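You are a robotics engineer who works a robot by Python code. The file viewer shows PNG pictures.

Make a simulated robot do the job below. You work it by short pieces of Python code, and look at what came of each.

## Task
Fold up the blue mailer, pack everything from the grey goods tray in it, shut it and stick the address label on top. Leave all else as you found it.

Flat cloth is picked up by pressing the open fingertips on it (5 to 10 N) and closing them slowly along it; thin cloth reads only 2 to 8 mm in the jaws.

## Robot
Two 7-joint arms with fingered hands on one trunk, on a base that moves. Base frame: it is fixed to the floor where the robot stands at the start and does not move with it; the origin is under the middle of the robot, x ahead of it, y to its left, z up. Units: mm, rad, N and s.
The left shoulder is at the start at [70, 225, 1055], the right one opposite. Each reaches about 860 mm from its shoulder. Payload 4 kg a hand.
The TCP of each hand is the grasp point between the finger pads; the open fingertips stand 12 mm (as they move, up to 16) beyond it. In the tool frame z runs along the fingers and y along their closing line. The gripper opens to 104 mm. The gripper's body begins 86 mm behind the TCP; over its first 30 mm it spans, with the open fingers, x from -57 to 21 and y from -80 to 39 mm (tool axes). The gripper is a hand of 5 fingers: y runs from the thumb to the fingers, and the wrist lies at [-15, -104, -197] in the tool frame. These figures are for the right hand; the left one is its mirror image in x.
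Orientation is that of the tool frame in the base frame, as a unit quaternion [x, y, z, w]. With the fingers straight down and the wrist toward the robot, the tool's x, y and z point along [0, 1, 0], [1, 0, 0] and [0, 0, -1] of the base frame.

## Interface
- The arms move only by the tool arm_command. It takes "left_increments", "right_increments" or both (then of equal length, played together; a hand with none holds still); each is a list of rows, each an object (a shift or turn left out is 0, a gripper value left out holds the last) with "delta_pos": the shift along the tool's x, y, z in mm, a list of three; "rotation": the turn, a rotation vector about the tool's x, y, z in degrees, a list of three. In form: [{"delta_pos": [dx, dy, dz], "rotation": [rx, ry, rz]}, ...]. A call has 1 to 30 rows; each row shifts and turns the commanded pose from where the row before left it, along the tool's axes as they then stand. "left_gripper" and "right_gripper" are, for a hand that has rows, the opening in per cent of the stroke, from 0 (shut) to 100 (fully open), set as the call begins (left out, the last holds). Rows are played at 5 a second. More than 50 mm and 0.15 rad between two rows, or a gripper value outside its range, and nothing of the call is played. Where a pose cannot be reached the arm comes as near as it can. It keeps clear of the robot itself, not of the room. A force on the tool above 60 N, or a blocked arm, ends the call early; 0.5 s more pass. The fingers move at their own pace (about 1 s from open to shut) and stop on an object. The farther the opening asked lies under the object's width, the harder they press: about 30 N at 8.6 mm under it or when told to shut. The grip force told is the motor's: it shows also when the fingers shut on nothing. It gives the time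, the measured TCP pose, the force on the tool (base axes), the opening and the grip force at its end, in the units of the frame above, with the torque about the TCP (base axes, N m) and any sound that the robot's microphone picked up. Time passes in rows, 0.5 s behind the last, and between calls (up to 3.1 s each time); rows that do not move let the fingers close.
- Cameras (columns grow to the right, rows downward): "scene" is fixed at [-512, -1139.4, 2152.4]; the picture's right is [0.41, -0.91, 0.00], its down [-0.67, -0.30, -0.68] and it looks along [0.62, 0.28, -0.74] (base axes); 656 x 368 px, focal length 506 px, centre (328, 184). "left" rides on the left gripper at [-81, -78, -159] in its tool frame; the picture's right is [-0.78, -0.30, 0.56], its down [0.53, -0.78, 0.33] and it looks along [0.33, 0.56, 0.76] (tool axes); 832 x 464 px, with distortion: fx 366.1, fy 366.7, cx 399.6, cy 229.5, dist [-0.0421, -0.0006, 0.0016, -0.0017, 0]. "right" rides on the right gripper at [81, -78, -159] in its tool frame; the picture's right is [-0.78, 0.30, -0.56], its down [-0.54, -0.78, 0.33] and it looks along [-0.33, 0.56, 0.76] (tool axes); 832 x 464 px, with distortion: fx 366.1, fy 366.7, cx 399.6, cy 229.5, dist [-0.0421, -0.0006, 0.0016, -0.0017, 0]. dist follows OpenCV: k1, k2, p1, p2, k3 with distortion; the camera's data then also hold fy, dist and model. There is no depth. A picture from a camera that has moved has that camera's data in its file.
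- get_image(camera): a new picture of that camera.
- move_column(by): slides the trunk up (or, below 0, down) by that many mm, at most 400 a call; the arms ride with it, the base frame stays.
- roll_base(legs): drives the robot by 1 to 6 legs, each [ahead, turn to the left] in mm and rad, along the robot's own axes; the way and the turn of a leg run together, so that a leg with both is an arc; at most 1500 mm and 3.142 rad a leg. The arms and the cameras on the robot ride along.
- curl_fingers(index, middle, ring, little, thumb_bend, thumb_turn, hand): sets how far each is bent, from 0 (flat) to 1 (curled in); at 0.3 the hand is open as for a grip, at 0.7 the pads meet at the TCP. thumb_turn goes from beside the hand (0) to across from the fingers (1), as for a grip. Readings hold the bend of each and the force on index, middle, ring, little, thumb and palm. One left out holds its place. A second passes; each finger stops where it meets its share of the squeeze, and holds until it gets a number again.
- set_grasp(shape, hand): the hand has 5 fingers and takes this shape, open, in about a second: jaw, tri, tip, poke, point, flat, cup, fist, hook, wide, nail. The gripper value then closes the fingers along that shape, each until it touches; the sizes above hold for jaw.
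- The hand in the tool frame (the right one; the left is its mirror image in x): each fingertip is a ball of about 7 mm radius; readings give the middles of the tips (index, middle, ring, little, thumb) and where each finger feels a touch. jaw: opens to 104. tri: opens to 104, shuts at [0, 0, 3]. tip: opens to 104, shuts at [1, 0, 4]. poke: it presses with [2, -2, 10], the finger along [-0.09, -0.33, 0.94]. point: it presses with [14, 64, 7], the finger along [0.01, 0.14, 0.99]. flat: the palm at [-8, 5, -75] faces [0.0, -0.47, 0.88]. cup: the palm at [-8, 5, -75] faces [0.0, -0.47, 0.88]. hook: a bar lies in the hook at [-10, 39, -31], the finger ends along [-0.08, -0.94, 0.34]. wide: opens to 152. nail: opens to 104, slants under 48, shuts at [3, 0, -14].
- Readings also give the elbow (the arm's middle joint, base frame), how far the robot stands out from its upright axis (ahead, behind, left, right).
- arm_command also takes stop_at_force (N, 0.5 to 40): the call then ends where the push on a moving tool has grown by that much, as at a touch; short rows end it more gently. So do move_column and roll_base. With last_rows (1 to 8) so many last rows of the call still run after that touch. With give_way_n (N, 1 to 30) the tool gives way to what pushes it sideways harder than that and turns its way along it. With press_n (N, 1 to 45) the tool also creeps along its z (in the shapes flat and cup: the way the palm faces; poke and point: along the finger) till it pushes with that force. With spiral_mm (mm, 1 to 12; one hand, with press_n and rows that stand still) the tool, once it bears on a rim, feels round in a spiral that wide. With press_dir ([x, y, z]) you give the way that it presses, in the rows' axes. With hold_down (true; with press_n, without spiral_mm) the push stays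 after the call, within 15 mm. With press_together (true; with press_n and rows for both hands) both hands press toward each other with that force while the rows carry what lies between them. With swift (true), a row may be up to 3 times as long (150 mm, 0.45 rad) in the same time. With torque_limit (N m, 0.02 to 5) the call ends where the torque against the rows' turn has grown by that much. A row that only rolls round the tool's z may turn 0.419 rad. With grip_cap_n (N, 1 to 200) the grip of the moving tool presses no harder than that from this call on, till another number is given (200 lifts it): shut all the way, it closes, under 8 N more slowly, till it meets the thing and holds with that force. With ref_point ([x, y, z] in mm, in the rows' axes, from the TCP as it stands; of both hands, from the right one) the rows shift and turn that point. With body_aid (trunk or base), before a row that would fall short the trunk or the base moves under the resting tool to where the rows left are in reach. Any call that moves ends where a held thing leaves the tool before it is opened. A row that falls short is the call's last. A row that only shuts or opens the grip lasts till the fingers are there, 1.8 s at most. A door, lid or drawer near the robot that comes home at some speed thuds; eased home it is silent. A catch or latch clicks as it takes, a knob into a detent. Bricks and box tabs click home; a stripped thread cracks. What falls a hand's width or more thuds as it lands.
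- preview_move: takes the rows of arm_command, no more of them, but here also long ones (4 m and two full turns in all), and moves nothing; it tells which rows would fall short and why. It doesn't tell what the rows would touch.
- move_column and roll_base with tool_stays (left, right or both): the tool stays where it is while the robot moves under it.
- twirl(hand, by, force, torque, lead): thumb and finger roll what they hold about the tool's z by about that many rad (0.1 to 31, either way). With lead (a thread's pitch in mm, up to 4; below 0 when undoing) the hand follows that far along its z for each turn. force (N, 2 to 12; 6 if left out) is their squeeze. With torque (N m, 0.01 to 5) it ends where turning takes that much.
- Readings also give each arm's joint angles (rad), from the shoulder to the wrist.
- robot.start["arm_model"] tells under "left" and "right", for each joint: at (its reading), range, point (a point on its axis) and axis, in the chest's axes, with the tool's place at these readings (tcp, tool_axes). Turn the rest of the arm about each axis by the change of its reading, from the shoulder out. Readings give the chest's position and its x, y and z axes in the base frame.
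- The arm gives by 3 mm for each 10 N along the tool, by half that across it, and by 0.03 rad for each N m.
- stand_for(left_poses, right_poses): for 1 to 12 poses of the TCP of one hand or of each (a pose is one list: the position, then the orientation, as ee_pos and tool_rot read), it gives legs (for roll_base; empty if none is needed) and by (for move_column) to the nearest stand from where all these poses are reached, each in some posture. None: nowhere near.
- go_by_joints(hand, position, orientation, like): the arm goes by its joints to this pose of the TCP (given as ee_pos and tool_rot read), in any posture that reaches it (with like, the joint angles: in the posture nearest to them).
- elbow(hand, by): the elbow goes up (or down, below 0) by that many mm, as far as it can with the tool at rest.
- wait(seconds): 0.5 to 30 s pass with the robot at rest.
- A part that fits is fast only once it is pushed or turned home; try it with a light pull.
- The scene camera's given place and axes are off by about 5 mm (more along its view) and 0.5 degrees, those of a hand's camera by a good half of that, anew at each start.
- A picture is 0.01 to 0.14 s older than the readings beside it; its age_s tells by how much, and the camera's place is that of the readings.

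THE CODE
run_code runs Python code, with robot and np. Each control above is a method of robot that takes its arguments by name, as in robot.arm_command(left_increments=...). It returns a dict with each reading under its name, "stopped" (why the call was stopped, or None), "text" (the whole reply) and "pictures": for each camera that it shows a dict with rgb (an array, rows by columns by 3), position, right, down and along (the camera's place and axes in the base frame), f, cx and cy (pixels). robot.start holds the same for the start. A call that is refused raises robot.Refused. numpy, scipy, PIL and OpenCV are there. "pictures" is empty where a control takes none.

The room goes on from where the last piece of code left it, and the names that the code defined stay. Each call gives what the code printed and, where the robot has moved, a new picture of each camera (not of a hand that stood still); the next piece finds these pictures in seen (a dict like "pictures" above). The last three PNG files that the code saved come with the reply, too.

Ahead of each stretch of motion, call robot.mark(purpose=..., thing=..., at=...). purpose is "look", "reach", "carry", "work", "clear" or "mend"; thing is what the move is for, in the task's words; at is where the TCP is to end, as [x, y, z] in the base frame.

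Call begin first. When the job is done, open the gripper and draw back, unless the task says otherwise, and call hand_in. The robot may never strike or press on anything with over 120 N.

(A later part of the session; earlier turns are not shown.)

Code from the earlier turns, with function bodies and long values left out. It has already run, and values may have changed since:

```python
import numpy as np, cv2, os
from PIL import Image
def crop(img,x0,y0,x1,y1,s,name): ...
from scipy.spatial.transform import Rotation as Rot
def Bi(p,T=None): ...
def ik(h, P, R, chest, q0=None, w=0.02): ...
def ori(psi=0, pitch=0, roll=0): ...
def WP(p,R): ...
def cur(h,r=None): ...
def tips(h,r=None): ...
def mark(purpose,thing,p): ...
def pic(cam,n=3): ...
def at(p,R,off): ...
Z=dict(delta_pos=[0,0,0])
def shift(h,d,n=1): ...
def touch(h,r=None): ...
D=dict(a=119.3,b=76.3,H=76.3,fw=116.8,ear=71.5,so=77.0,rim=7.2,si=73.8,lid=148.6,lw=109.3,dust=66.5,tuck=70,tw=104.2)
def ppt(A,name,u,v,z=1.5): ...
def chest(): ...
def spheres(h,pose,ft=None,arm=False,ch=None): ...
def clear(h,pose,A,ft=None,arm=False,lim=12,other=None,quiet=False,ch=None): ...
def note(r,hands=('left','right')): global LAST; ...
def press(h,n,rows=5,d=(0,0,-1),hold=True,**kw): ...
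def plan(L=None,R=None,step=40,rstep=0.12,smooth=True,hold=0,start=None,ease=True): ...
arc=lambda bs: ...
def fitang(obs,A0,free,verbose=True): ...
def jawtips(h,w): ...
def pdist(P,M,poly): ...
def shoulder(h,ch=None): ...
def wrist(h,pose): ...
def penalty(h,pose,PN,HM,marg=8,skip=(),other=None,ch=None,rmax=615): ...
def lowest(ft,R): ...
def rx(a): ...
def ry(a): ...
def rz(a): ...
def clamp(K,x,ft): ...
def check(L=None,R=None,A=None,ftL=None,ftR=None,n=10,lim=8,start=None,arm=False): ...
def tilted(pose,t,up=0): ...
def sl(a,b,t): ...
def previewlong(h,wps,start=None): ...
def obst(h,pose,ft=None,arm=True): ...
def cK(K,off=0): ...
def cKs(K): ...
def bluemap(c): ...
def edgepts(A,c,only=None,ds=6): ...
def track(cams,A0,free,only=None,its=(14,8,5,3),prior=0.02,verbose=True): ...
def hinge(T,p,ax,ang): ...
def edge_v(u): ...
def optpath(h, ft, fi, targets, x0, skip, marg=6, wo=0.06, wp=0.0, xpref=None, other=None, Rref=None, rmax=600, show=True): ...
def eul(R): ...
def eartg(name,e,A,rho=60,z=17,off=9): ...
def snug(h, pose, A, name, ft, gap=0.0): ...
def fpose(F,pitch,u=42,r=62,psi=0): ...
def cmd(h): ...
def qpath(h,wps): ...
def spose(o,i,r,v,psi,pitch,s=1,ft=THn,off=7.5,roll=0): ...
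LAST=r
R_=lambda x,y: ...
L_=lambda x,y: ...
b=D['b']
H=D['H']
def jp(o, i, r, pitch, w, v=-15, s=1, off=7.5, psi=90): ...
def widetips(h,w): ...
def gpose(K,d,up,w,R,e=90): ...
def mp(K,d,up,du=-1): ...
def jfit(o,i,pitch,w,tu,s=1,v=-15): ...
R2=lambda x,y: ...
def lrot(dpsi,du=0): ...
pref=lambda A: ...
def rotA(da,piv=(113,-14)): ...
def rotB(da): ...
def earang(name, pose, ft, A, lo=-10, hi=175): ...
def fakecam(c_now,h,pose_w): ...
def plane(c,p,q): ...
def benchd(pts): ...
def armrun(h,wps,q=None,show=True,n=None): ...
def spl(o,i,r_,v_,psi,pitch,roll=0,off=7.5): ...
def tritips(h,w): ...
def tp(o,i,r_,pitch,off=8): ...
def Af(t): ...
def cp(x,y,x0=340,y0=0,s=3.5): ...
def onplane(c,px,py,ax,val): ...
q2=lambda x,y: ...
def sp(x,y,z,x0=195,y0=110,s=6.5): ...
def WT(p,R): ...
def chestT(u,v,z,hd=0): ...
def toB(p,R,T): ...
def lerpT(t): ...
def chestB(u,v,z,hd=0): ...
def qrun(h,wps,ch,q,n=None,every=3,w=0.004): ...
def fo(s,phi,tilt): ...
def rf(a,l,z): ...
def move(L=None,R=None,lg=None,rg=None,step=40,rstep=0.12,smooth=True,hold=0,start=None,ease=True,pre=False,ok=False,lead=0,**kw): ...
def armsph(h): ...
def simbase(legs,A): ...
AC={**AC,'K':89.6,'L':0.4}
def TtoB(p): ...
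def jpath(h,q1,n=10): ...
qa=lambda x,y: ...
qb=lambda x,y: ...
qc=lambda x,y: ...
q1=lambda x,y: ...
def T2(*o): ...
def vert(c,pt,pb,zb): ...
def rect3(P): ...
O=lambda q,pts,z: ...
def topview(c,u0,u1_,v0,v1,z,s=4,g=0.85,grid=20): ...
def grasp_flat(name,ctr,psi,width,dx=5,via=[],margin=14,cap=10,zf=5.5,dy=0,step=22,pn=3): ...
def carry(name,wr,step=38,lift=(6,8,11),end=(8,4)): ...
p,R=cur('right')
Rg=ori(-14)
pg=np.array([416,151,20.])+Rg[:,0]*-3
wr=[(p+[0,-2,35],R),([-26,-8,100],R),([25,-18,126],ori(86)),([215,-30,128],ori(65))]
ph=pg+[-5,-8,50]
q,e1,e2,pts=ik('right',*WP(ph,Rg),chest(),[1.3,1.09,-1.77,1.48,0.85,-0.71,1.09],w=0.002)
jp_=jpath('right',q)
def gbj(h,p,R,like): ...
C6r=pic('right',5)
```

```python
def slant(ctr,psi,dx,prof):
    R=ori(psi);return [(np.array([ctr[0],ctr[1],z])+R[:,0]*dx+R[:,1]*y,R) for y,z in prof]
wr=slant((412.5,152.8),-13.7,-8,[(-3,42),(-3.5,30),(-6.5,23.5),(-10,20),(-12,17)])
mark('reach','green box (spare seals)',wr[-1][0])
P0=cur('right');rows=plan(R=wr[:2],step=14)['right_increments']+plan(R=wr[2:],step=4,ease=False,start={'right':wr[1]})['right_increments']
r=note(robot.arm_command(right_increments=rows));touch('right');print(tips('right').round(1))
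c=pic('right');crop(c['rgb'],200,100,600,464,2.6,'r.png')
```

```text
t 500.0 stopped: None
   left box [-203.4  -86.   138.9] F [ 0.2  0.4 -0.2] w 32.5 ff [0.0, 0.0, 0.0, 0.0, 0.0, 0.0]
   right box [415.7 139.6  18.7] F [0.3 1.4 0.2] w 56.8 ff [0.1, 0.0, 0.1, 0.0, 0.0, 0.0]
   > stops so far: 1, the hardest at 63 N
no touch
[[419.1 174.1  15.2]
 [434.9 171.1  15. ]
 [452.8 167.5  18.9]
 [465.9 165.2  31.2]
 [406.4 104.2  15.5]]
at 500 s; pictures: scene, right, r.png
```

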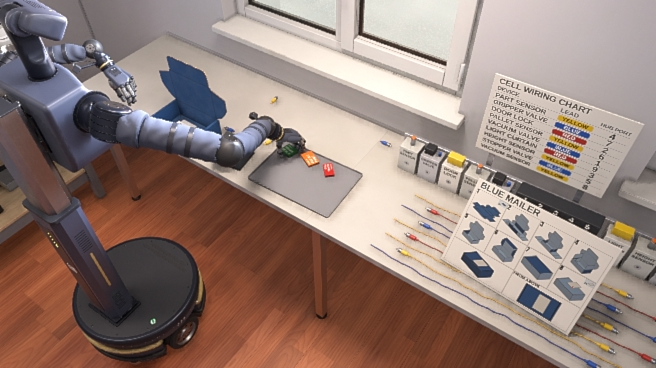

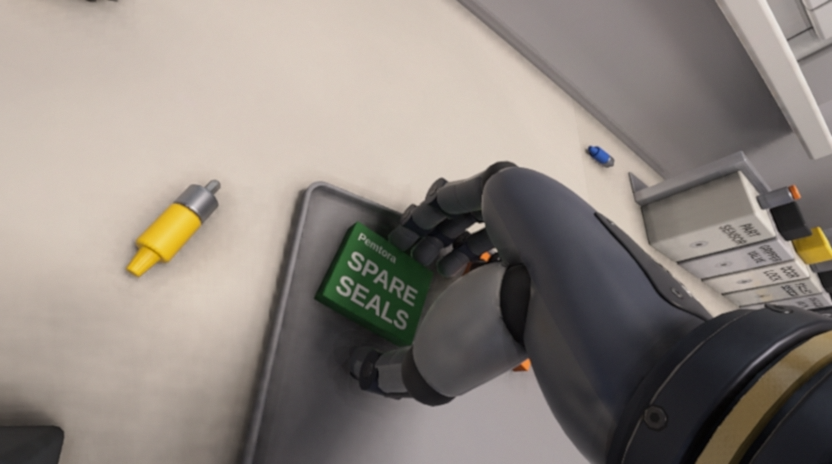

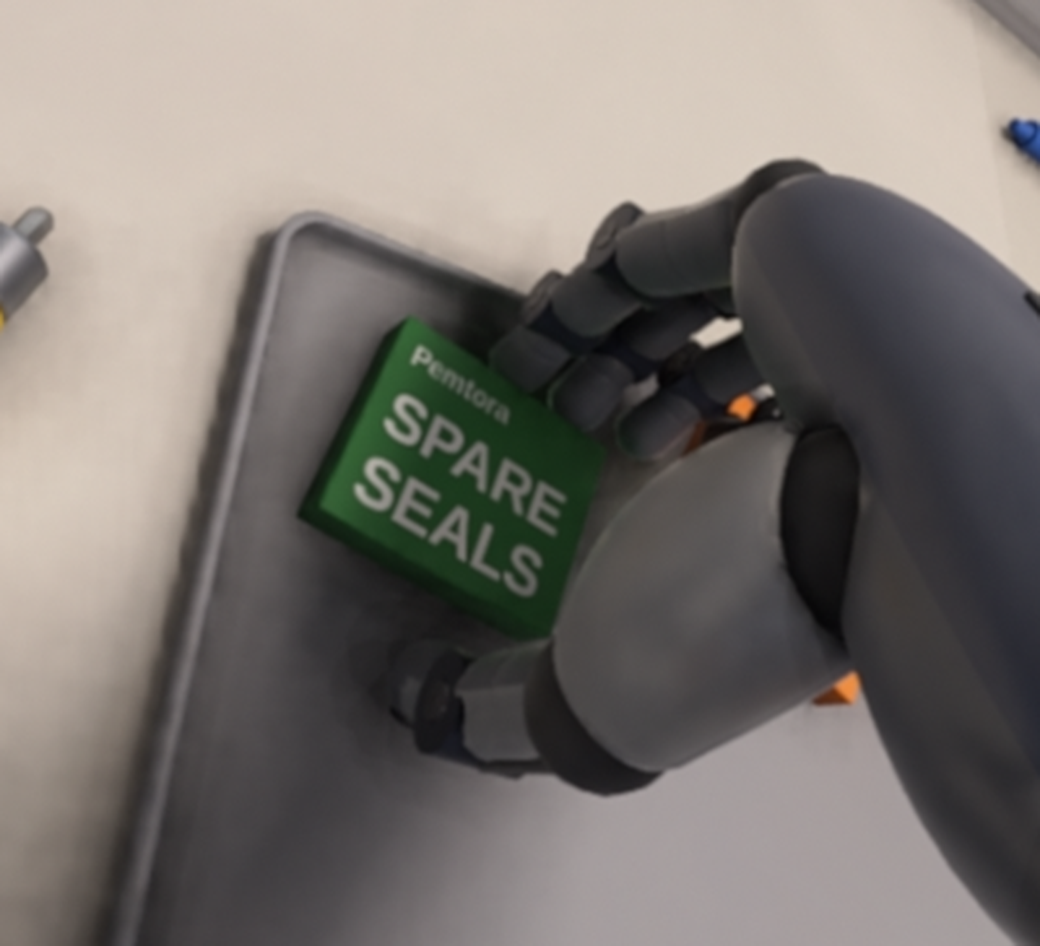

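```python
r=note(robot.arm_command(right_increments=shift('right',(0,0,-2),2)+[Z]*3,right_gripper=30,grip_cap_n=8));touch('right')
for u,v,psi in [(45,-3,55),(45,0,45),(42,0,30),(40,0,0),(-30,0,20),(-30,0,0)]:
    print(u,v,psi,end=' ');clear('right',(np.array([u,v,24.]),ori(psi)),AC,jawtips('right',56),lim=16)
    q,e1,e2,pts=ik('right',*WP(np.array([u,v,24.]),ori(psi)),chest(),[1.35,0.47,-1.76,1.97,0.74,-0.96,0.97],w=0.004);print('    ',q.round(2),round(e1),Bi(pts[3]).round())
```

```text
t 501.4 stopped: None
   left box [-203.6  -86.2  138.9] F [-0.1 -0.4 -0.2] w 32.5 ff [0.0, 0.1, 0.0, 0.1, 0.0, 0.0]
   right box [414.5 139.7  14.6] F [-0.   0.6  2. ] w 41.8 ff [4.2, 2.3, 0.4, 0.0, 6.5, 0.0]
   > stops so far: 1, the hardest at 63 N
I at [415.1 163.   10.6] off [-0.9 -5.1  0.1]
M at [430.7 159.2  10.4] off [-2.  -6.1 -0.5]
R at [440.8 157.6  14.9] off [-4.7  2.6  0.6]
T at [408.5 117.5  11.5] off [ 0.6  4.4 -1. ]
45 -3 55 right [45. -3. 24.] Mtip/base:10 Itip/base:10 Ttip/base:10 Mtip/table:13 Itip/table:13 Ttip/table:14 T/rR:14 T/iR:14 Rtip/base:14
     [ 0.96  0.69 -1.53  1.84  0.79 -0.75  0.37] 0 [ 415. -172.  296.]
45 0 45 right [45.  0. 24.] Mtip/base:10 Itip/base:10 Ttip/base:10 R/K:11 L/K:12 R/L:12 Mtip/table:13 Itip/table:13 Ltip/K:13
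     [ 0.87  0.67 -1.45  1.87  0.61 -0.86  0.59] 0 [ 411. -182.  277.]
42 0 30 right [42.  0. 24.] Mtip/base:10 R/K:10 Itip/base:10 R/L:10 Ttip/base:10 Mtip/table:13 Itip/table:13 Ttip/table:14 Rtip/base:14
     [ 0.83  0.63 -1.44  1.91  0.4  -1.04  0.93] 0 [ 398. -184.  263.]
40 0 0 right [40.  0. 24.] Mtip/base:10 Itip/base:10 Ttip/base:10 Mtip/table:13 Itip/table:13 M/K:13 Ttip/table:14 Rtip/base:14 M/L:15
     [ 0.99  0.49 -1.66  1.9   0.3  -1.4   1.61] 0 [ 357. -142.  282.]
-30 0 20 right [-30.   0.  24.] Mtip/base:10 Itip/base:10 Ttip/base:10 R/K:11 R/L:11 M/K:13 Mtip/table:13 Itip/table:13 Ttip/table:14
     [ 0.87  0.38 -1.5   1.8   0.3  -1.25  1.2 ] 0 [ 324. -151.  247.]
-30 0 0 right [-30.   0.  24.] Mtip/base:10 Itip/base:10 Ttip/base:10 Mtip/table:13 Itip/table:13 M/K:13 Ttip/table:14 Rtip/base:14 M/L:15
     [ 0.8   0.27 -1.44  1.76  0.18 -1.52  1.45] 0 [ 291. -160.  225.]
at 501 s; pictures: scene, right
```

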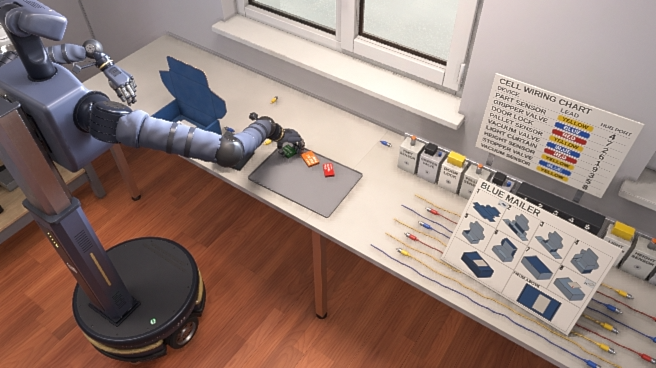

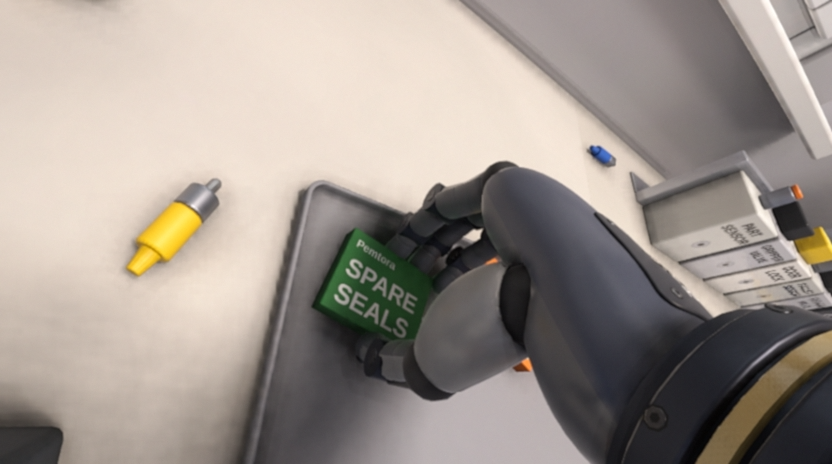

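```python
p,R=cur('right')
wr=[(p+[-8,-10,65],R),([345,55,118],ori(-6)),([235,-4,124],ori(0)),([85,-6,122],ori(0)),([48,-3,98],ori(0)),([46,-2,60],ori(0)),([46,-2,15],ori(0))]
check(R=wr,A=AC,ftR=jawtips('right',56),n=40,lim=10)
carry('green box (spare seals)',wr);print(LAST['right_joint angles'])
c=pic('right');crop(c['rgb'],100,60,600,464,2.2,'r.png')
```

```text
40 right [46. -2. 15.] Mtip/base:1 Itip/base:1 Ttip/base:2 Mtip/table:4 Itip/table:4 Ttip/table:5
t 505.9 stopped: None
   left box [-203.7  -86.1  138.7] F [-0.2  0.4 -0.8] w 32.5 ff [0.0, 0.1, 0.1, 0.0, 0.0, 0.0]
   right box [49.7 -3.5 17.1] F [ 0.9  0.7 -0.5] w 41.1 ff [4.1, 2.2, 0.3, 0.0, 6.2, 0.0]
   > stops so far: 1, the hardest at 63 N
I at [43.  19.7 12.5] off [-1.1 -4.7 -0.4]
M at [60.6 20.3 13.3] off [-0.4 -5.6 -0.1]
R at [70.2 18.3 15.5] off [-5.7 -0.7 -1.3]
T at [ 49.6 -25.9  13.9] off [-0.4  5.  -1.2]
[0.915, 0.517, -1.609, 1.911, 0.257, -1.398, 1.56]
at 506 s; pictures: scene, right, r.png
```

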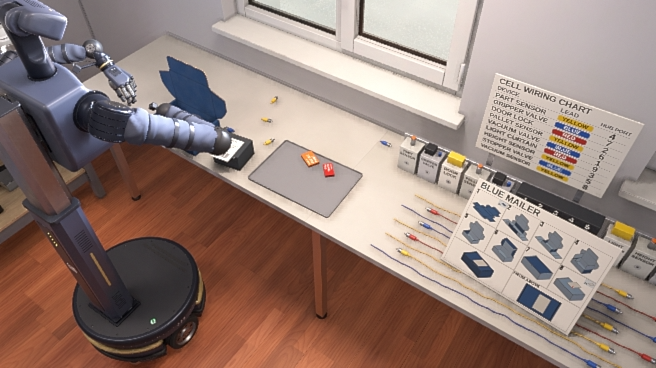

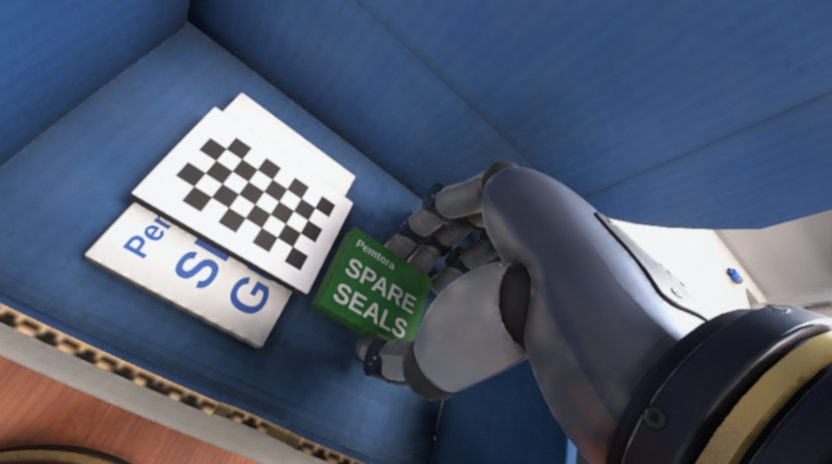

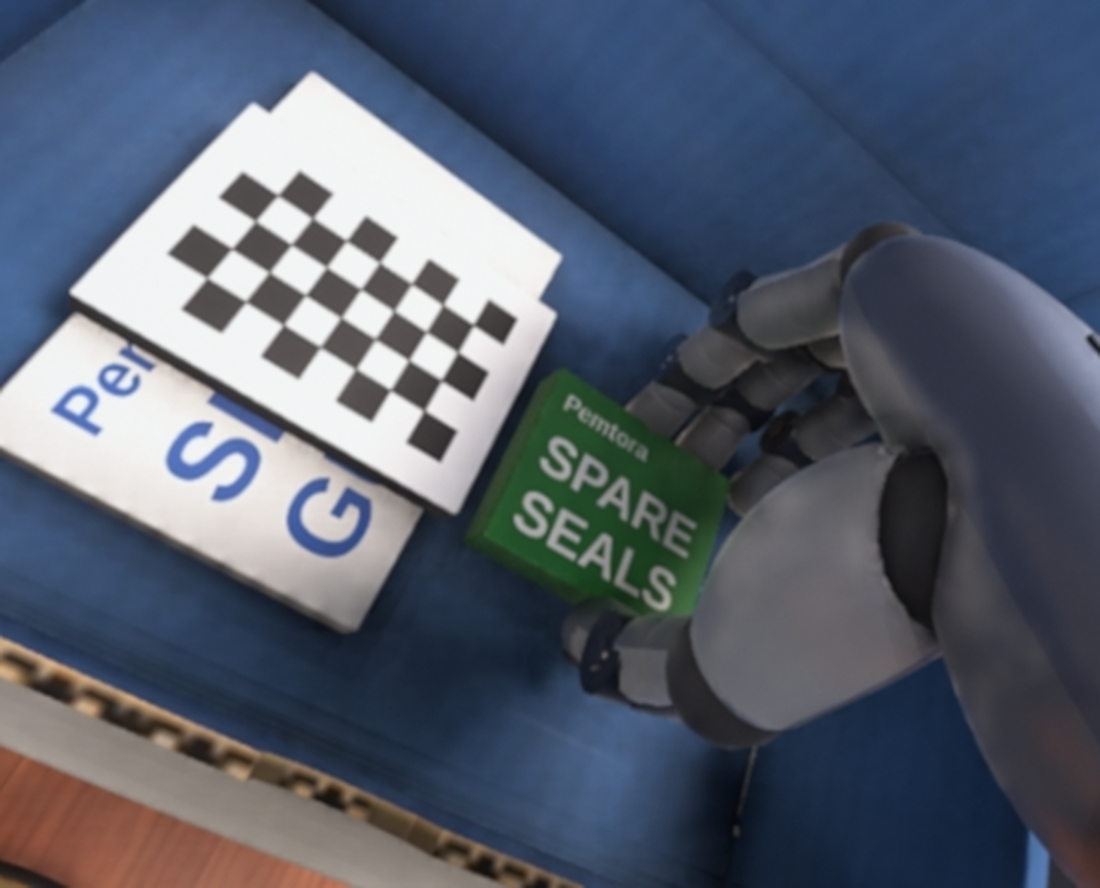

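```python
r=note(robot.arm_command(right_increments=shift('right',(0,0,-2.5),1)))
p,R=cur('right');Ro=ori(-29);po=np.array([505,152,20.])+Ro[:,0]*-6+Ro[:,1]*-3
wr=[(p+[-1,0,35],R),([48,-4,98],R),([88,-6,120],R),([235,-4,122],ori(-4)),([370,55,116],ori(-16)),(po+[-20,-15,62],Ro),(po+[0,0,30],Ro)]
check(R=wr,A=AC,ftR=jawtips('right',57),n=40,lim=9)
if move(R=wr,pre=True,step=40,lead=1):
    mark('reach','orange box (finger pads)',po)
    r=move(R=wr,rg=55,step=40,lead=1,grip_cap_n=200)
    C7r=pic('right');Image.fromarray(topview(C7r,440,660,90,230,14.5,s=5.5)).save('r.png');print(tips('right').round(1))
```

```text
t 506.3 stopped: None
   left box [-203.6  -86.2  138.9] F [-0.3 -0.2  0.4] w 32.5 ff [0.1, 0.0, 0.1, 0.1, 0.1, 0.0]
   right box [49.3 -2.3 15.7] F [ 0.1 -1.1  2.1] w 41.1 ff [3.9, 2.3, 0.4, 0.1, 6.3, 0.1]
   > stops so far: 1, the hardest at 63 N
17 rows: ['every row is in reach']
t 511.0 stopped: None
   left box [-203.3  -85.9  138.4] F [0.5 0.4 0.2] w 32.5 ff [0.0, 0.0, 0.0, 0.1, 0.0, 0.1]
   right box [510.1 144.1  46.6] F [-0.6  0.3  0.1] w 57.8 ff [0.0, 0.0, 0.1, 0.0, 0.1, 0.0]
   > stops so far: 1, the hardest at 63 N
[[521.5 178.5  42.3]
 [537.6 169.8  42.6]
 [551.2 162.1  45.3]
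 [565.2 157.6  58.3]
 [492.5 111.2  44.1]]
at 511 s; pictures: scene, right, r.png
```

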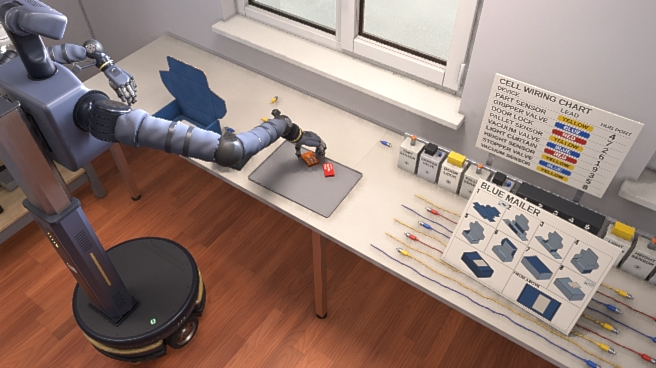

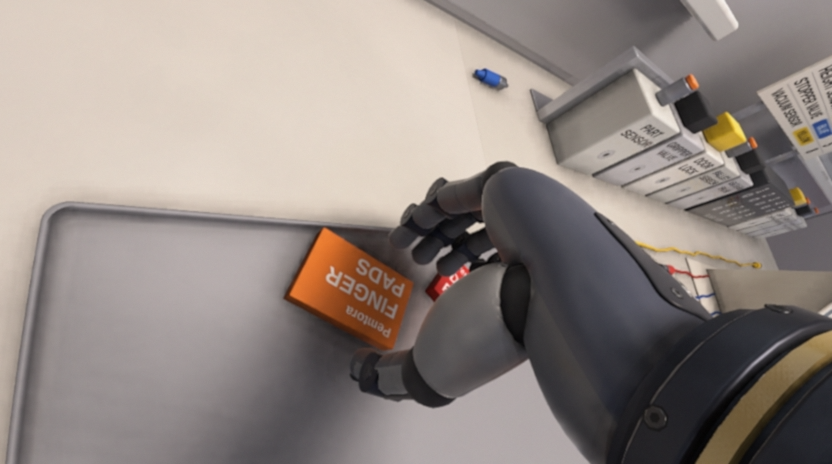

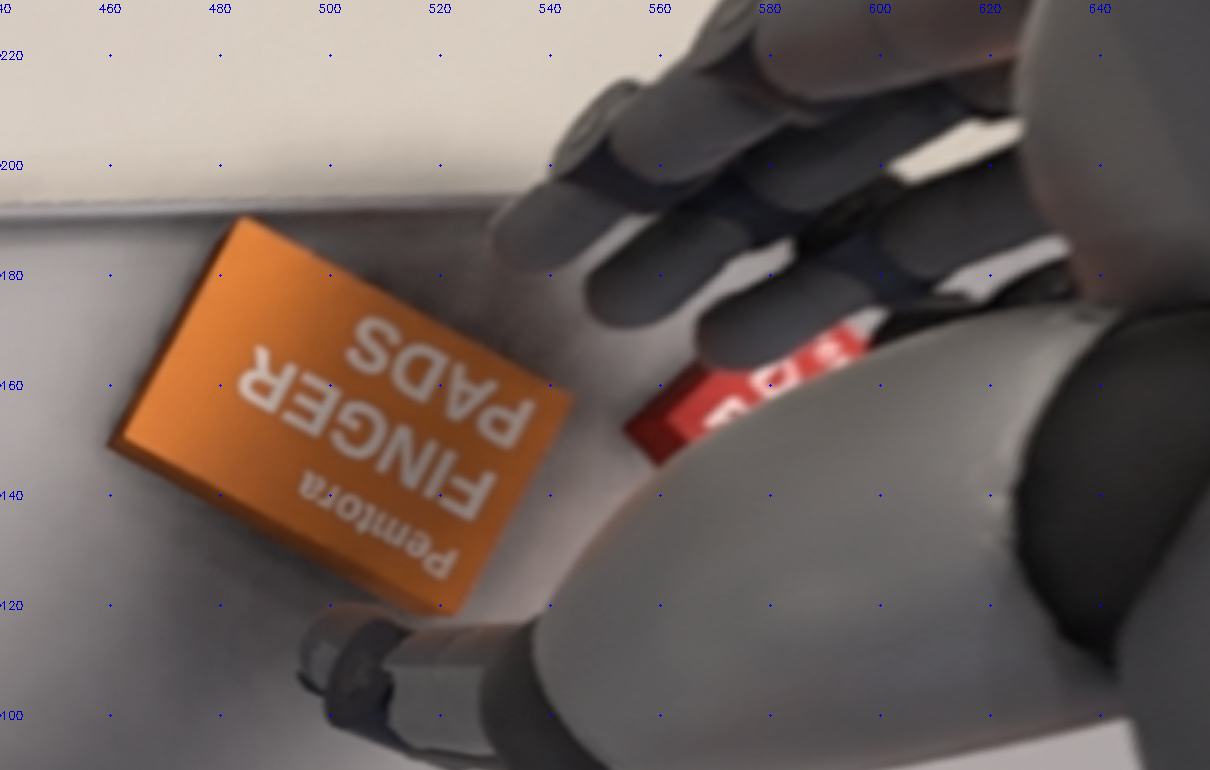

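```python
wr=slant((503.5,154),-28.8,-7,[(-3.5,30),(-4.5,23.5),(-6,20),(-7,16.5)])
rows=plan(R=wr[:1],step=10,ease=False)['right_increments']+plan(R=wr[1:],step=5,ease=False,start={'right':wr[0]})['right_increments']
r=note(robot.arm_command(right_increments=rows));touch('right');print(tips('right').round(1))
p=cur('right')[0]
if p[2]<20 and r['right_ft_force'][2]<5:
    r=note(robot.arm_command(right_increments=shift('right',(0,0,min(0,16-p[2])),1)+[Z]*4,right_gripper=30,grip_cap_n=8));touch('right')
c=pic('right');crop(c['rgb'],200,100,600,464,2.6,'r.png')
```

```text
t 512.3 stopped: None
   left box [-203.5  -86.   138.9] F [-0.9  0.7 -0.3] w 32.5 ff [0.0, 0.1, 0.1, 0.0, 0.0, 0.0]
   right box [507.4 144.8  15.8] F [-0.  -1.1  0.6] w 57.8 ff [0.0, 0.0, 0.1, 0.0, 0.0, 0.0]
   > stops so far: 1, the hardest at 63 N
no touch
[[518.9 179.2  11.3]
 [535.  170.4  11.7]
 [548.5 162.8  14.5]
 [562.5 158.3  27.6]
 [489.8 111.9  13.4]]
t 513.9 stopped: None
   left box [-203.5  -86.2  138.9] F [0.  0.  0.1] w 32.5 ff [0.1, 0.0, 0.0, 0.1, 0.1, 0.0]
   right box [507.3 144.7  16.1] F [0.2 0.3 0.1] w 41.7 ff [4.0, 2.2, 1.4, 0.0, 7.3, 0.1]
   > stops so far: 1, the hardest at 63 N
I at [513.7 168.1  11.7] off [-2.5 -4.5 -0.4]
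M at [527.1 158.5  12.1] off [-3.1 -5.2  0.1]
R at [541.7 150.7  14.4] off [-3.4 -4.2 -0.5]
T at [495.6 125.2  13.3] off [2.2 5.8 0.3]
at 514 s; pictures: scene, right, r.png
```

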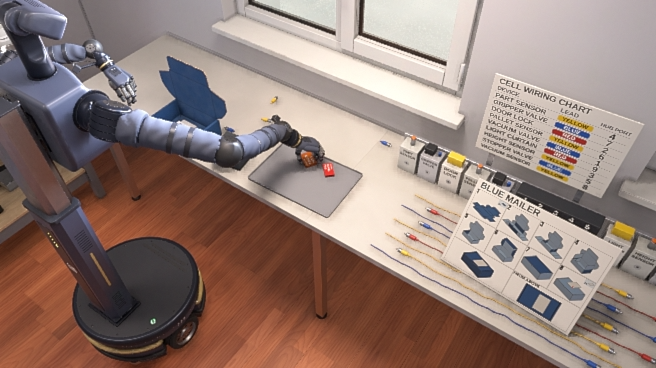

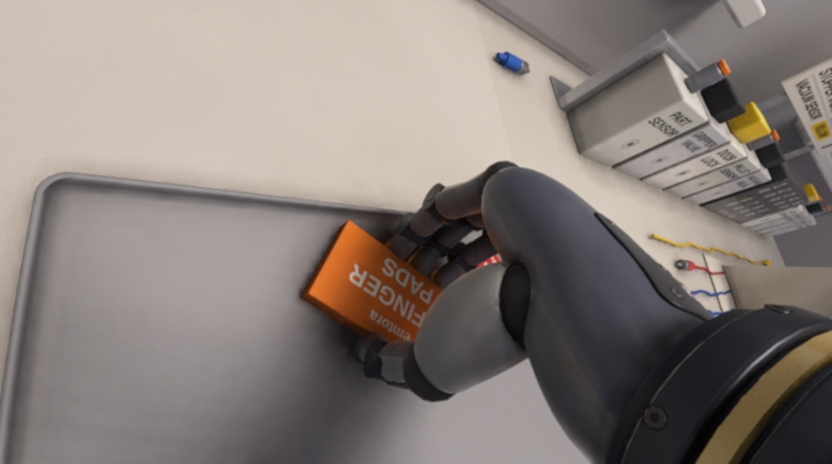

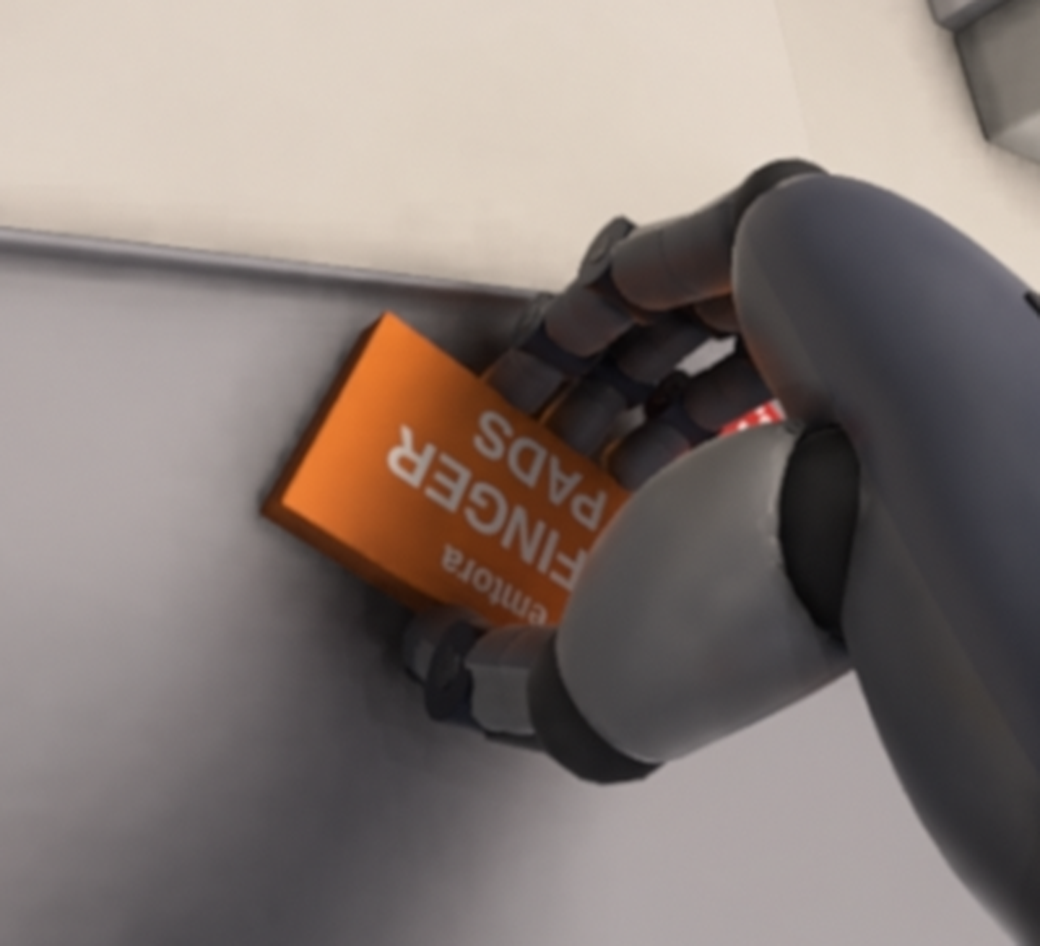

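```python
p,R=cur('right')
wr=[(p+[-10,-8,62],R),([380,65,116],ori(-16)),([235,-4,124],ori(-2)),([25,-6,124],ori(0)),([-22,-2,102],ori(0)),([-25,0,70],ori(0)),([-25,0,31.5],ori(0))]
check(R=wr,A=AC,ftR=jawtips('right',56),n=40,lim=10)
carry('orange box (finger pads)',wr);print(LAST['right_joint angles'])
c=pic('right');crop(c['rgb'],100,60,600,464,2.2,'r.png')
```

```text
40 right [-25.   0.  32.] cam/other:9
t 519.0 stopped: None
   left box [-203.7  -86.2  138.9] F [ 0.6 -0.7  0.9] w 32.5 ff [0.0, 0.0, 0.1, 0.0, 0.1, 0.0]
   right box [-27.6  -2.   32.8] F [-1.2 -0.   1.5] w 39.7 ff [4.0, 2.5, 1.5, 0.0, 7.2, 0.1]
   > stops so far: 1, the hardest at 63 N
I at [-33.3  21.   28.3] off [ 0.2 -5.8 -0.5]
M at [-16.2  19.5  29.5] off [ 0.7 -6.3  0.7]
R at [ 0.4 20.6 33. ] off [ 1.5 -4.4 -0. ]
T at [-26.9 -25.   29.9] off [0.4 5.8 0.2]
[0.951, 0.288, -1.606, 1.791, 0.295, -1.501, 1.588]
at 519 s; pictures: scene, right, r.png
```

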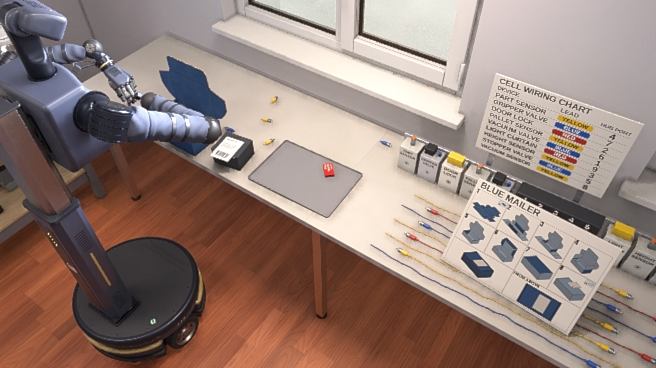

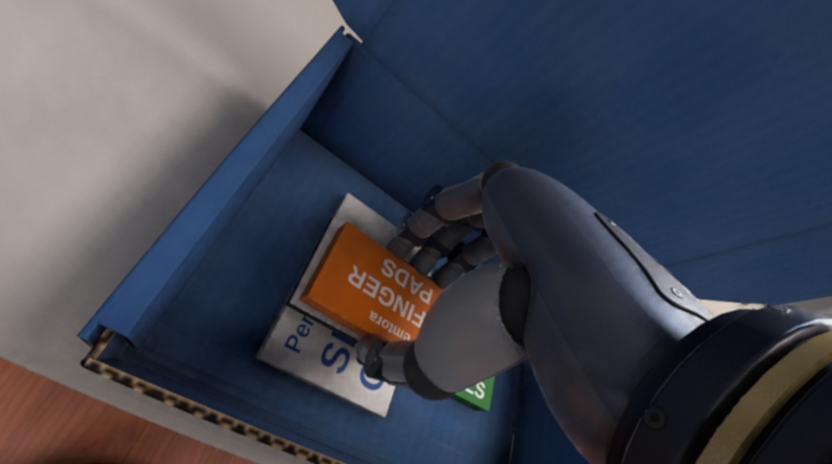

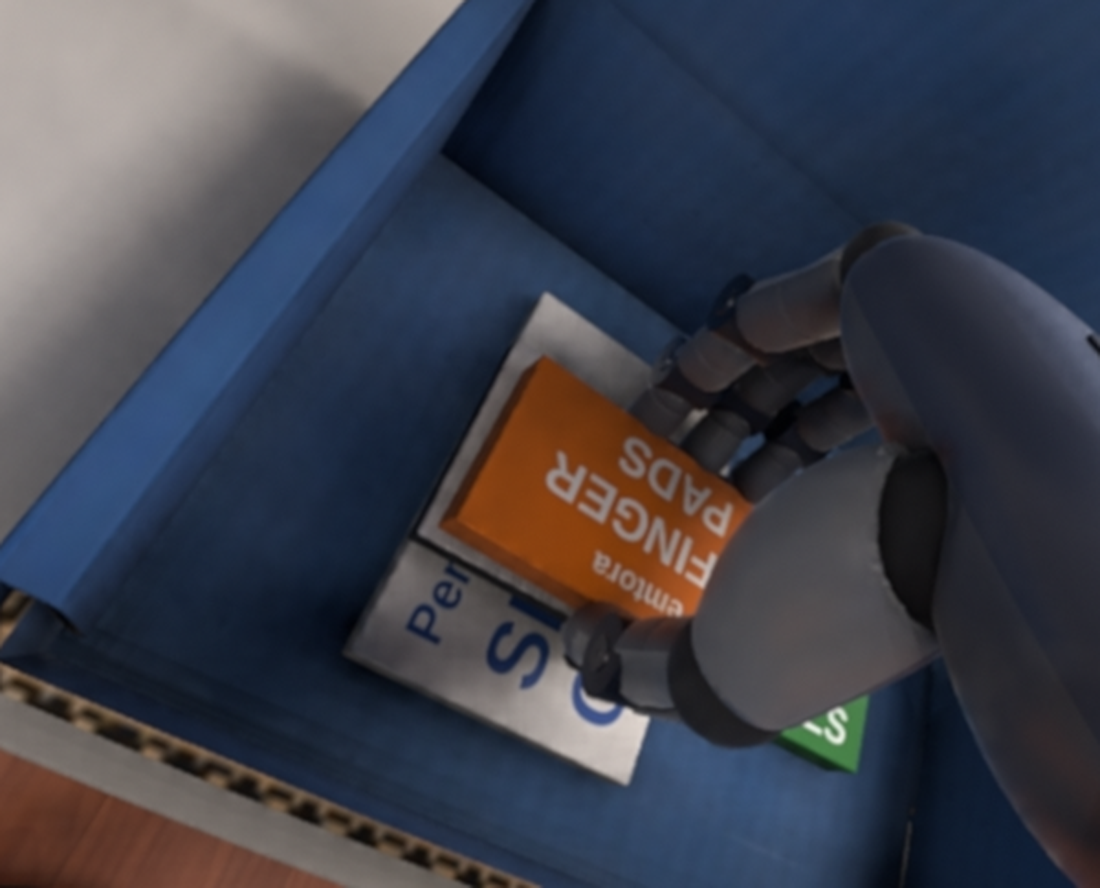

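```python
p,R=cur('right');Rr=ori(-46);pr=np.array([595,143,20.])+Rr[:,0]*2
wr=[(p+[1,0,35],R),([-22,-4,102],R),([25,-6,120],R),([235,-4,122],ori(-8)),([420,55,114],ori(-28)),(pr+[-25,-15,62],Rr),(pr+[0,0,30],Rr)]
check(R=wr,A=AC,ftR=jawtips('right',57),n=40,lim=9)
if move(R=wr,pre=True,step=42,lead=1):
    mark('reach','red box (dowel pins)',pr)
    r=move(R=wr,rg=52,step=42,lead=1,grip_cap_n=200)
    C8r=pic('right');Image.fromarray(topview(C8r,520,720,70,230,14,s=5.5)).save('r.png');print(tips('right').round(1),LAST['right_joint angles'])
```

```text
19 rows: ['every row is in reach']
t 524.1 stopped: None
   left box [-203.4  -85.8  138.8] F [-1.2  0.3  0. ] w 32.5 ff [0.0, 0.0, 0.0, 0.0, 0.0, 0.0]
   right box [595.6 140.9  45.3] F [0.5 0.5 0.5] w 54.1 ff [0.0, 0.1, 0.1, 0.1, 0.0, 0.0]
   > stops so far: 1, the hardest at 63 N
[[616.2 169.3  41.2]
 [627.  156.4  41.1]
 [639.7 145.   45. ]
 [650.8 135.5  57.5]
 [570.5 116.9  43. ]] [1.014, 1.031, -1.342, 0.983, 0.869, -0.806, 1.094]
at 524 s; pictures: scene, right, r.png
```

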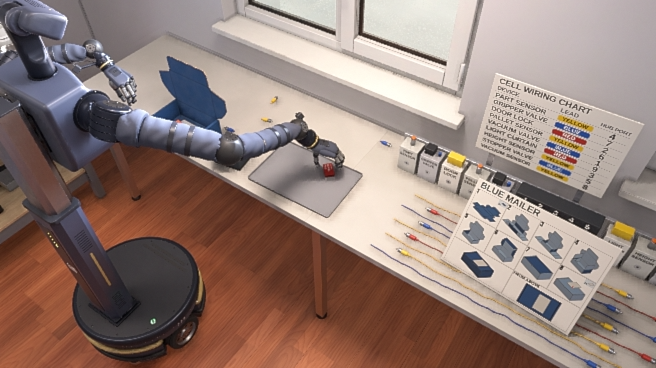

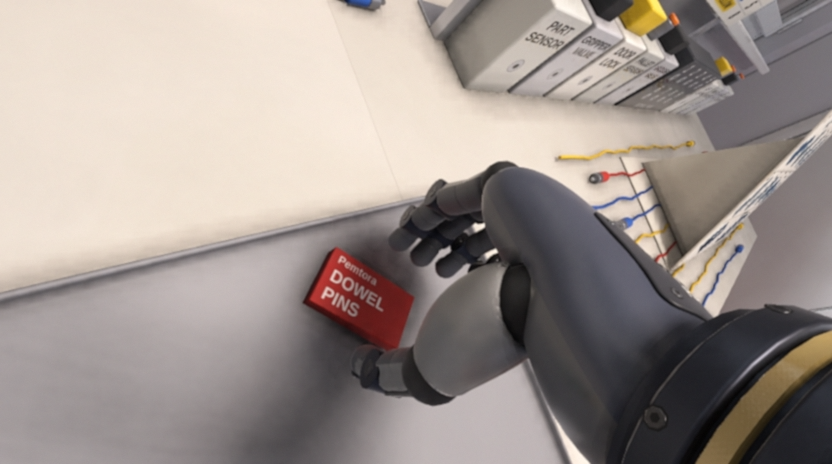

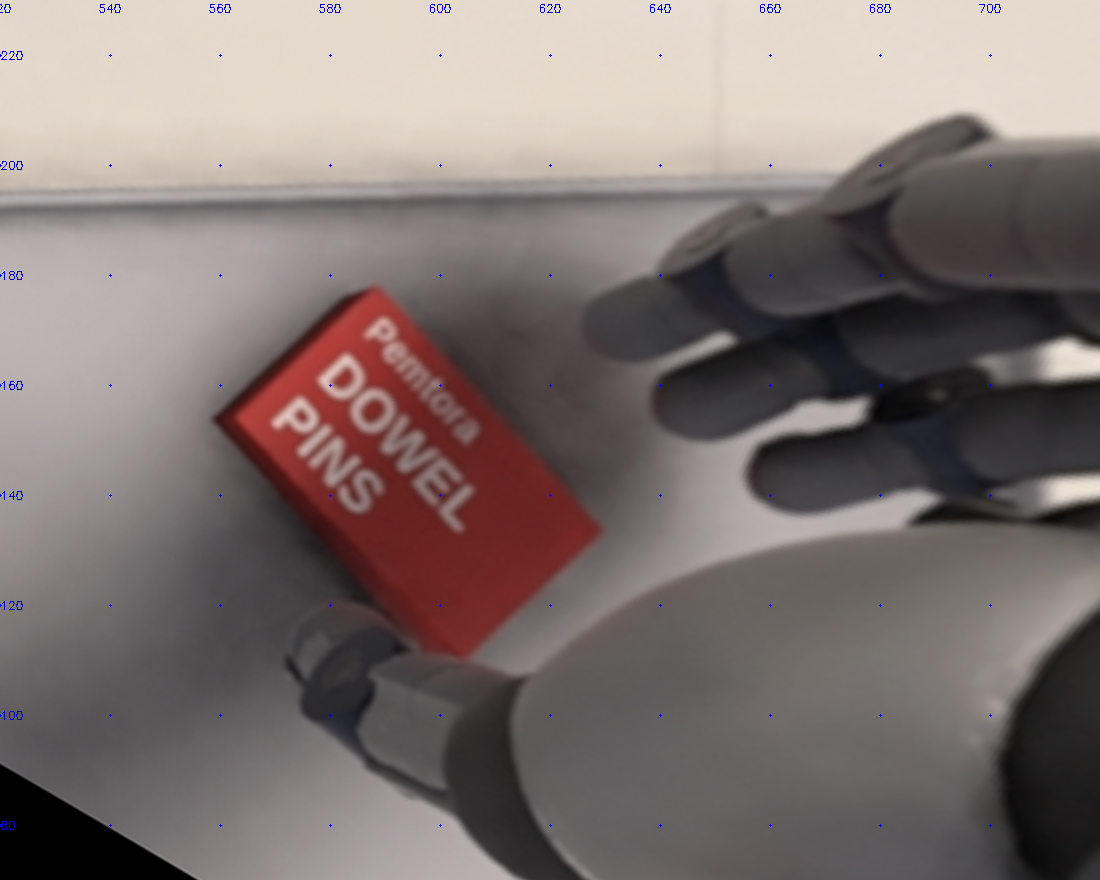

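```python
wr=slant((596.3,143.8),-47,3,[(0,30),(0,17)])
r=move(R=wr,step=9);touch('right')
p=cur('right')[0]
assert p[2]<20 and r['right_ft_force'][2]<5
r=note(robot.arm_command(right_increments=shift('right',(0,0,min(0,16-p[2])),1)+[Z]*4,right_gripper=22,grip_cap_n=8));touch('right')
assert 30<r['right_width']<38 and r['right_finger forces'][4]>3
p,R=cur('right');z0=p[2]
wr=[(p+[-12,-8,62],R),([430,60,114],ori(-28)),([235,-4,124],ori(-6)),([85,-6,122],ori(0)),([44,-3,100],ori(0)),([41,-2,64],ori(0)),([41,-2,z0+9],ori(0))]
carry('red box (dowel pins)',wr)
c=pic('right');crop(c['rgb'],100,60,600,464,2.2,'r.png')
```

```text
t 525.1 stopped: None
   left box [-203.3  -85.8  139. ] F [-0.5 -0.3  0.4] w 32.5 ff [0.0, 0.0, 0.0, 0.1, 0.0, 0.0]
   right box [592.8 148.2  18.6] F [-0.1 -0.1  0.5] w 54.1 ff [0.0, 0.0, 0.1, 0.0, 0.1, 0.0]
   > stops so far: 1, the hardest at 63 N
no touch
t 526.3 stopped: None
   left box [-203.4  -86.2  138.9] F [ 0.2  0.4 -0.1] w 32.5 ff [0.0, 0.1, 0.0, 0.1, 0.0, 0.1]
   right box [594.1 146.7  16.3] F [-0.4  0.6  1.4] w 33.9 ff [4.8, 0.9, 1.5, 0.0, 6.0, 0.1]
   > stops so far: 1, the hardest at 63 N
I at [604.  166.7   9.8] off [-3.5 -0.2 -1.8]
M at [613.2 151.1  13.4] off [-5.5 -2.6  0.2]
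R at [624.4 137.4  16.3] off [-4.6 -3.6  0. ]
T at [581.4 134.5  13.5] off [5.4 3.4 0.7]
t 531.3 stopped: None
   left box [-203.   -86.6  137.5] F [-0.1 -0.7  0.4] w 32.5 ff [0.0, 0.0, 0.0, 0.0, 0.1, 0.0]
   right box [41.  -2.1 25.2] F [ 0.6 -0.4  2.4] w 34.0 ff [3.6, 1.2, 1.3, 0.0, 6.5, 0.1]
   > stops so far: 1, the hardest at 63 N
I at [34.9 15.7 21.5] off [-1.1 -5.9  0.2]
M at [52.  14.9 22.1] off [-0.6 -5.7 -0.1]
R at [67.8 14.6 25.1] off [-0.6 -4.4 -0.4]
T at [ 41.1 -20.3  22.2] off [ 0.3  5.2 -0.3]
at 531 s; pictures: scene, right, r.png
```

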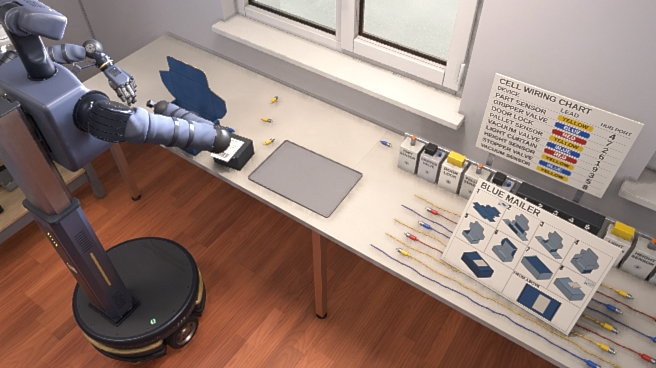

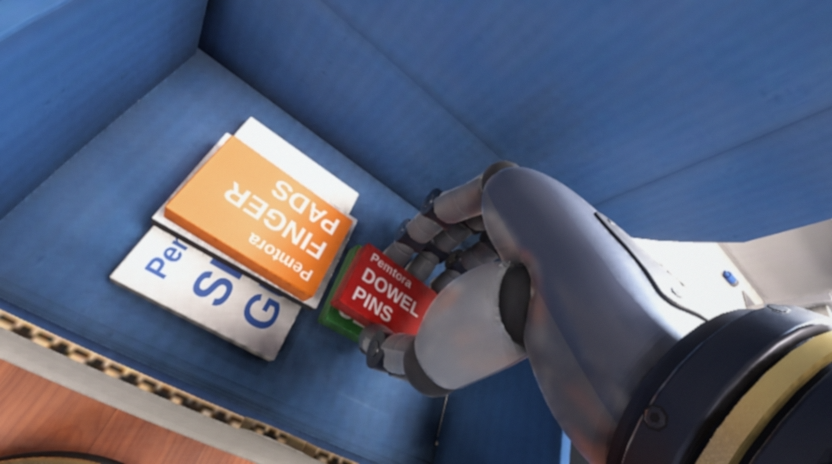

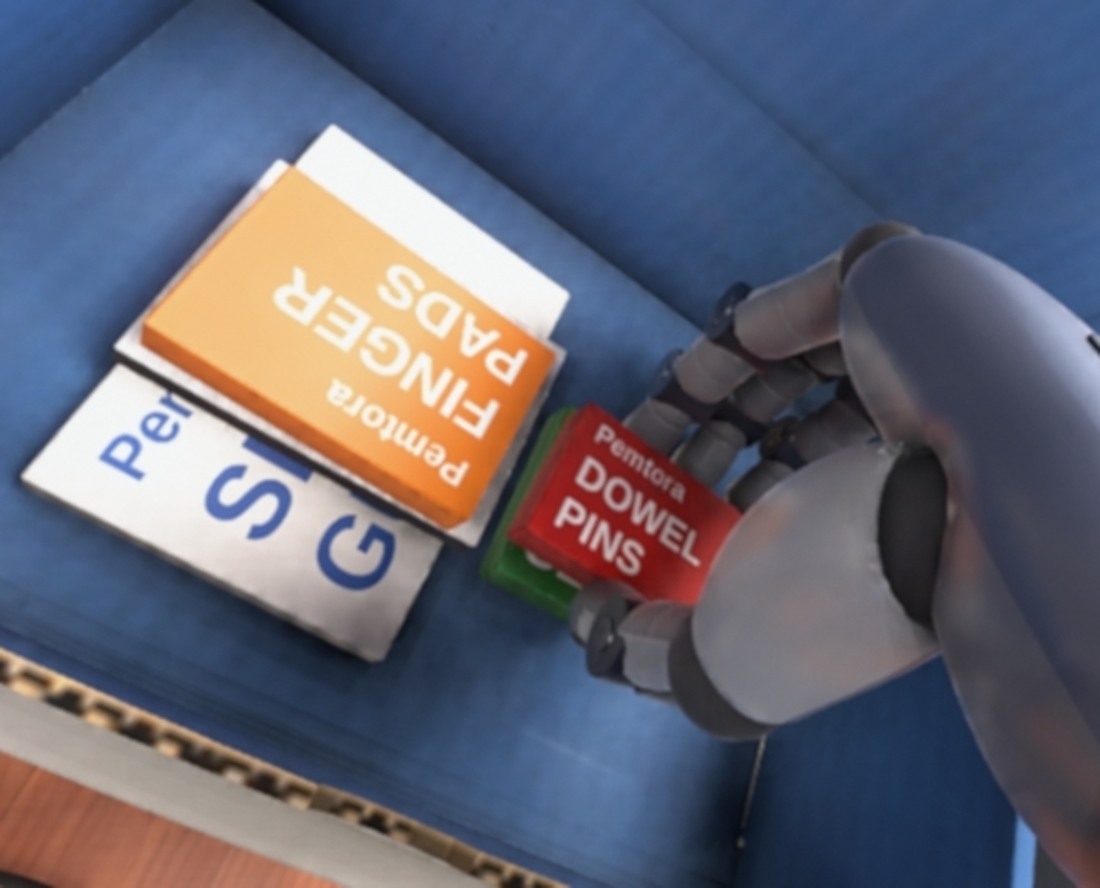

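```python
l0=b+H;l1=l0+D['lid'];lw=D['lw']
def fpose(s,d,L,phi,tilt=30,ss=48,t=104):
    n='dR' if s>0 else 'dL';A={**AC,n:d,'L':L}
    return at(ppt(A,n,s*(lw+ss),l0+t,1.5),fo(s,phi,tilt),np.array([0,0,2.5]))
seqA=[(0,0,0),(20,0,12),(40,0,26),(60,0,39),(80,0,49),(100,1,55),(100,16,55),(99,32,55),(98,48,55)]
WA={h:[fpose(s,*x) for x in seqA] for h,s in(('left',-1),('right',1))}
for (d,L,phi),pl,pr_ in zip(seqA,WA['left'],WA['right']):
    print(d,L,phi,end=' ');clear('right',pr_,{**AC,'dR':d,'dL':d,'L':L},tritips('right',8),lim=14,other=spheres('left',pl,tritips('left',8)))
preR=(WA['right'][0][0]-WA['right'][0][1][:,2]*62,WA['right'][0][1]);preL=(WA['left'][0][0]-WA['left'][0][1][:,2]*62,WA['left'][0][1]);print(preR[0],preL[0])
qR=qrun('right',[preR]+WA['right'],chest(),[0.9,0.9,-1.2,2.0,1.1,-0.6,1.0],every=5)
print(LAST['left_joint angles'])
for q0 in ([0.5,1.1,-0.7,2.0,1.3,-0.5,0.96],[0.9,1.2,-1.3,2.0,1.3,-0.5,0.96],[0.4,1.1,-0.6,2.0,-1.3,0.5,2.9],[0.2,1.5,-0.3,2.0,0.5,-0.3,2.0]):
    q,e1,e2,pts=ik('left',*WP(*preL),chest(),q0,w=0.002);print(q.round(2),round(e1),round(e2),Bi(pts[3]).round())
```

```text
0 0 0 right [159.  77. 183.] Mtip/dR:1 Itip/dR:2 Ttip/dR:3 T/dR:8 M/dR:8 I/dR:9
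20 0 12 right [156.  60. 183.] Mtip/dR:1 Itip/dR:2 Ttip/dR:3 T/dR:7 I/dR:9 M/dR:9
40 0 26 right [148.  46. 183.] Itip/dR:1 Mtip/dR:1 Ttip/dR:3 T/dR:6 I/dR:9 M/dR:10
60 0 39 right [135.  34. 183.] Itip/dR:1 Mtip/dR:1 Ttip/dR:2 T/dR:5 I/dR:8 M/dR:10
80 0 49 right [119.  29. 183.] Itip/dR:-1 Mtip/dR:1 Ttip/dR:2 T/dR:2 I/dR:7 M/dR:10
100 1 55 right [102.  27. 182.] Itip/dR:-3 T/dR:-1 Ttip/dR:-0 Mtip/dR:0 I/dR:5 M/dR:9
100 16 55 right [102.   2. 166.] Itip/dR:-3 T/dR:-1 Ttip/dR:-0 Mtip/dR:1 I/dR:5 M/dR:9
99 32 55 right [103. -20. 143.] Itip/dR:-3 T/dR:-0 Ttip/dR:0 Mtip/dR:1 I/dR:5 M/dR:10
98 48 55 right [104. -34. 114.] Itip/dR:-3 T/dR:0 Ttip/dR:0 Mtip/dR:1 I/dR:5 M/dR:10
[213.15863854  77.25872854 213.74770059] [-213.15863854   77.25872854  213.74770059]
  [213.  77. 214.] [ 0.34  1.06 -0.47  1.8   1.81 -0.6   0.44] 0 0 elb [ 507. -316.  299.] wr [392. -27. 299.]
  [162.  77. 184.] [ 0.22  0.73 -0.25  1.82  1.41 -0.79  0.56] 0 0 elb [ 440. -316.  212.] wr [340. -27. 269.]
  [157.  64. 183.] [ 0.21  0.94 -0.47  1.99  1.04 -0.49  1.12] 0 0 elb [ 484. -330.  256.] wr [315. -70. 269.]
  [152.  51. 183.] [-0.01  0.66 -0.2   2.14  0.66 -0.73  1.26] 0 0 elb [ 423. -374.  187.] wr [ 284. -108.  269.]
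  [144.  42. 183.] [-0.09  0.49 -0.19  2.25  0.3  -0.85  1.45] 0 0 elb [ 376. -397.  157.] wr [ 246. -139.  269.]
  [133.  33. 183.] [-0.12  0.36 -0.28  2.31 -0.07 -0.97  1.64] 0 0 elb [ 336. -410.  140.] wr [ 201. -162.  269.]
  [114.  28. 183.] [-0.11  0.24 -0.44  2.32 -0.43 -1.11  1.83] 0 0 elb [ 296. -409.  128.] wr [ 146. -176.  269.]
  [102.  -2. 163.] [-0.21  0.21 -0.54  2.32 -0.66 -1.11  1.95] 0 0 elb [ 283. -443.  129.] wr [ 119. -208.  249.]
  [104. -34. 114.] [-0.37  0.23 -0.53  2.25 -0.81 -0.95  2.11] 0 0 elb [ 290. -493.  143.] wr [ 120. -240.  200.]
[0.443, 1.131, -0.667, 2.051, -1.363, 1.115, 2.131]
[ 0.42  1.04 -0.54  1.78  1.8  -0.61  0.44] 0 0 [-507. -316.  297.]
[ 0.69  1.17 -0.95  1.78  2.06 -0.43  0.31] 0 0 [-525. -303.  349.]
[ 1.43  1.22 -1.87  1.78 -0.2   0.25  2.75] 0 0 [-531. -274.  426.]
[ 0.57  1.13 -0.78  1.78  1.95 -0.49  0.37] 0 0 [-520. -308.  330.]
at 531 s; pictures: none, as the robot has not moved
```

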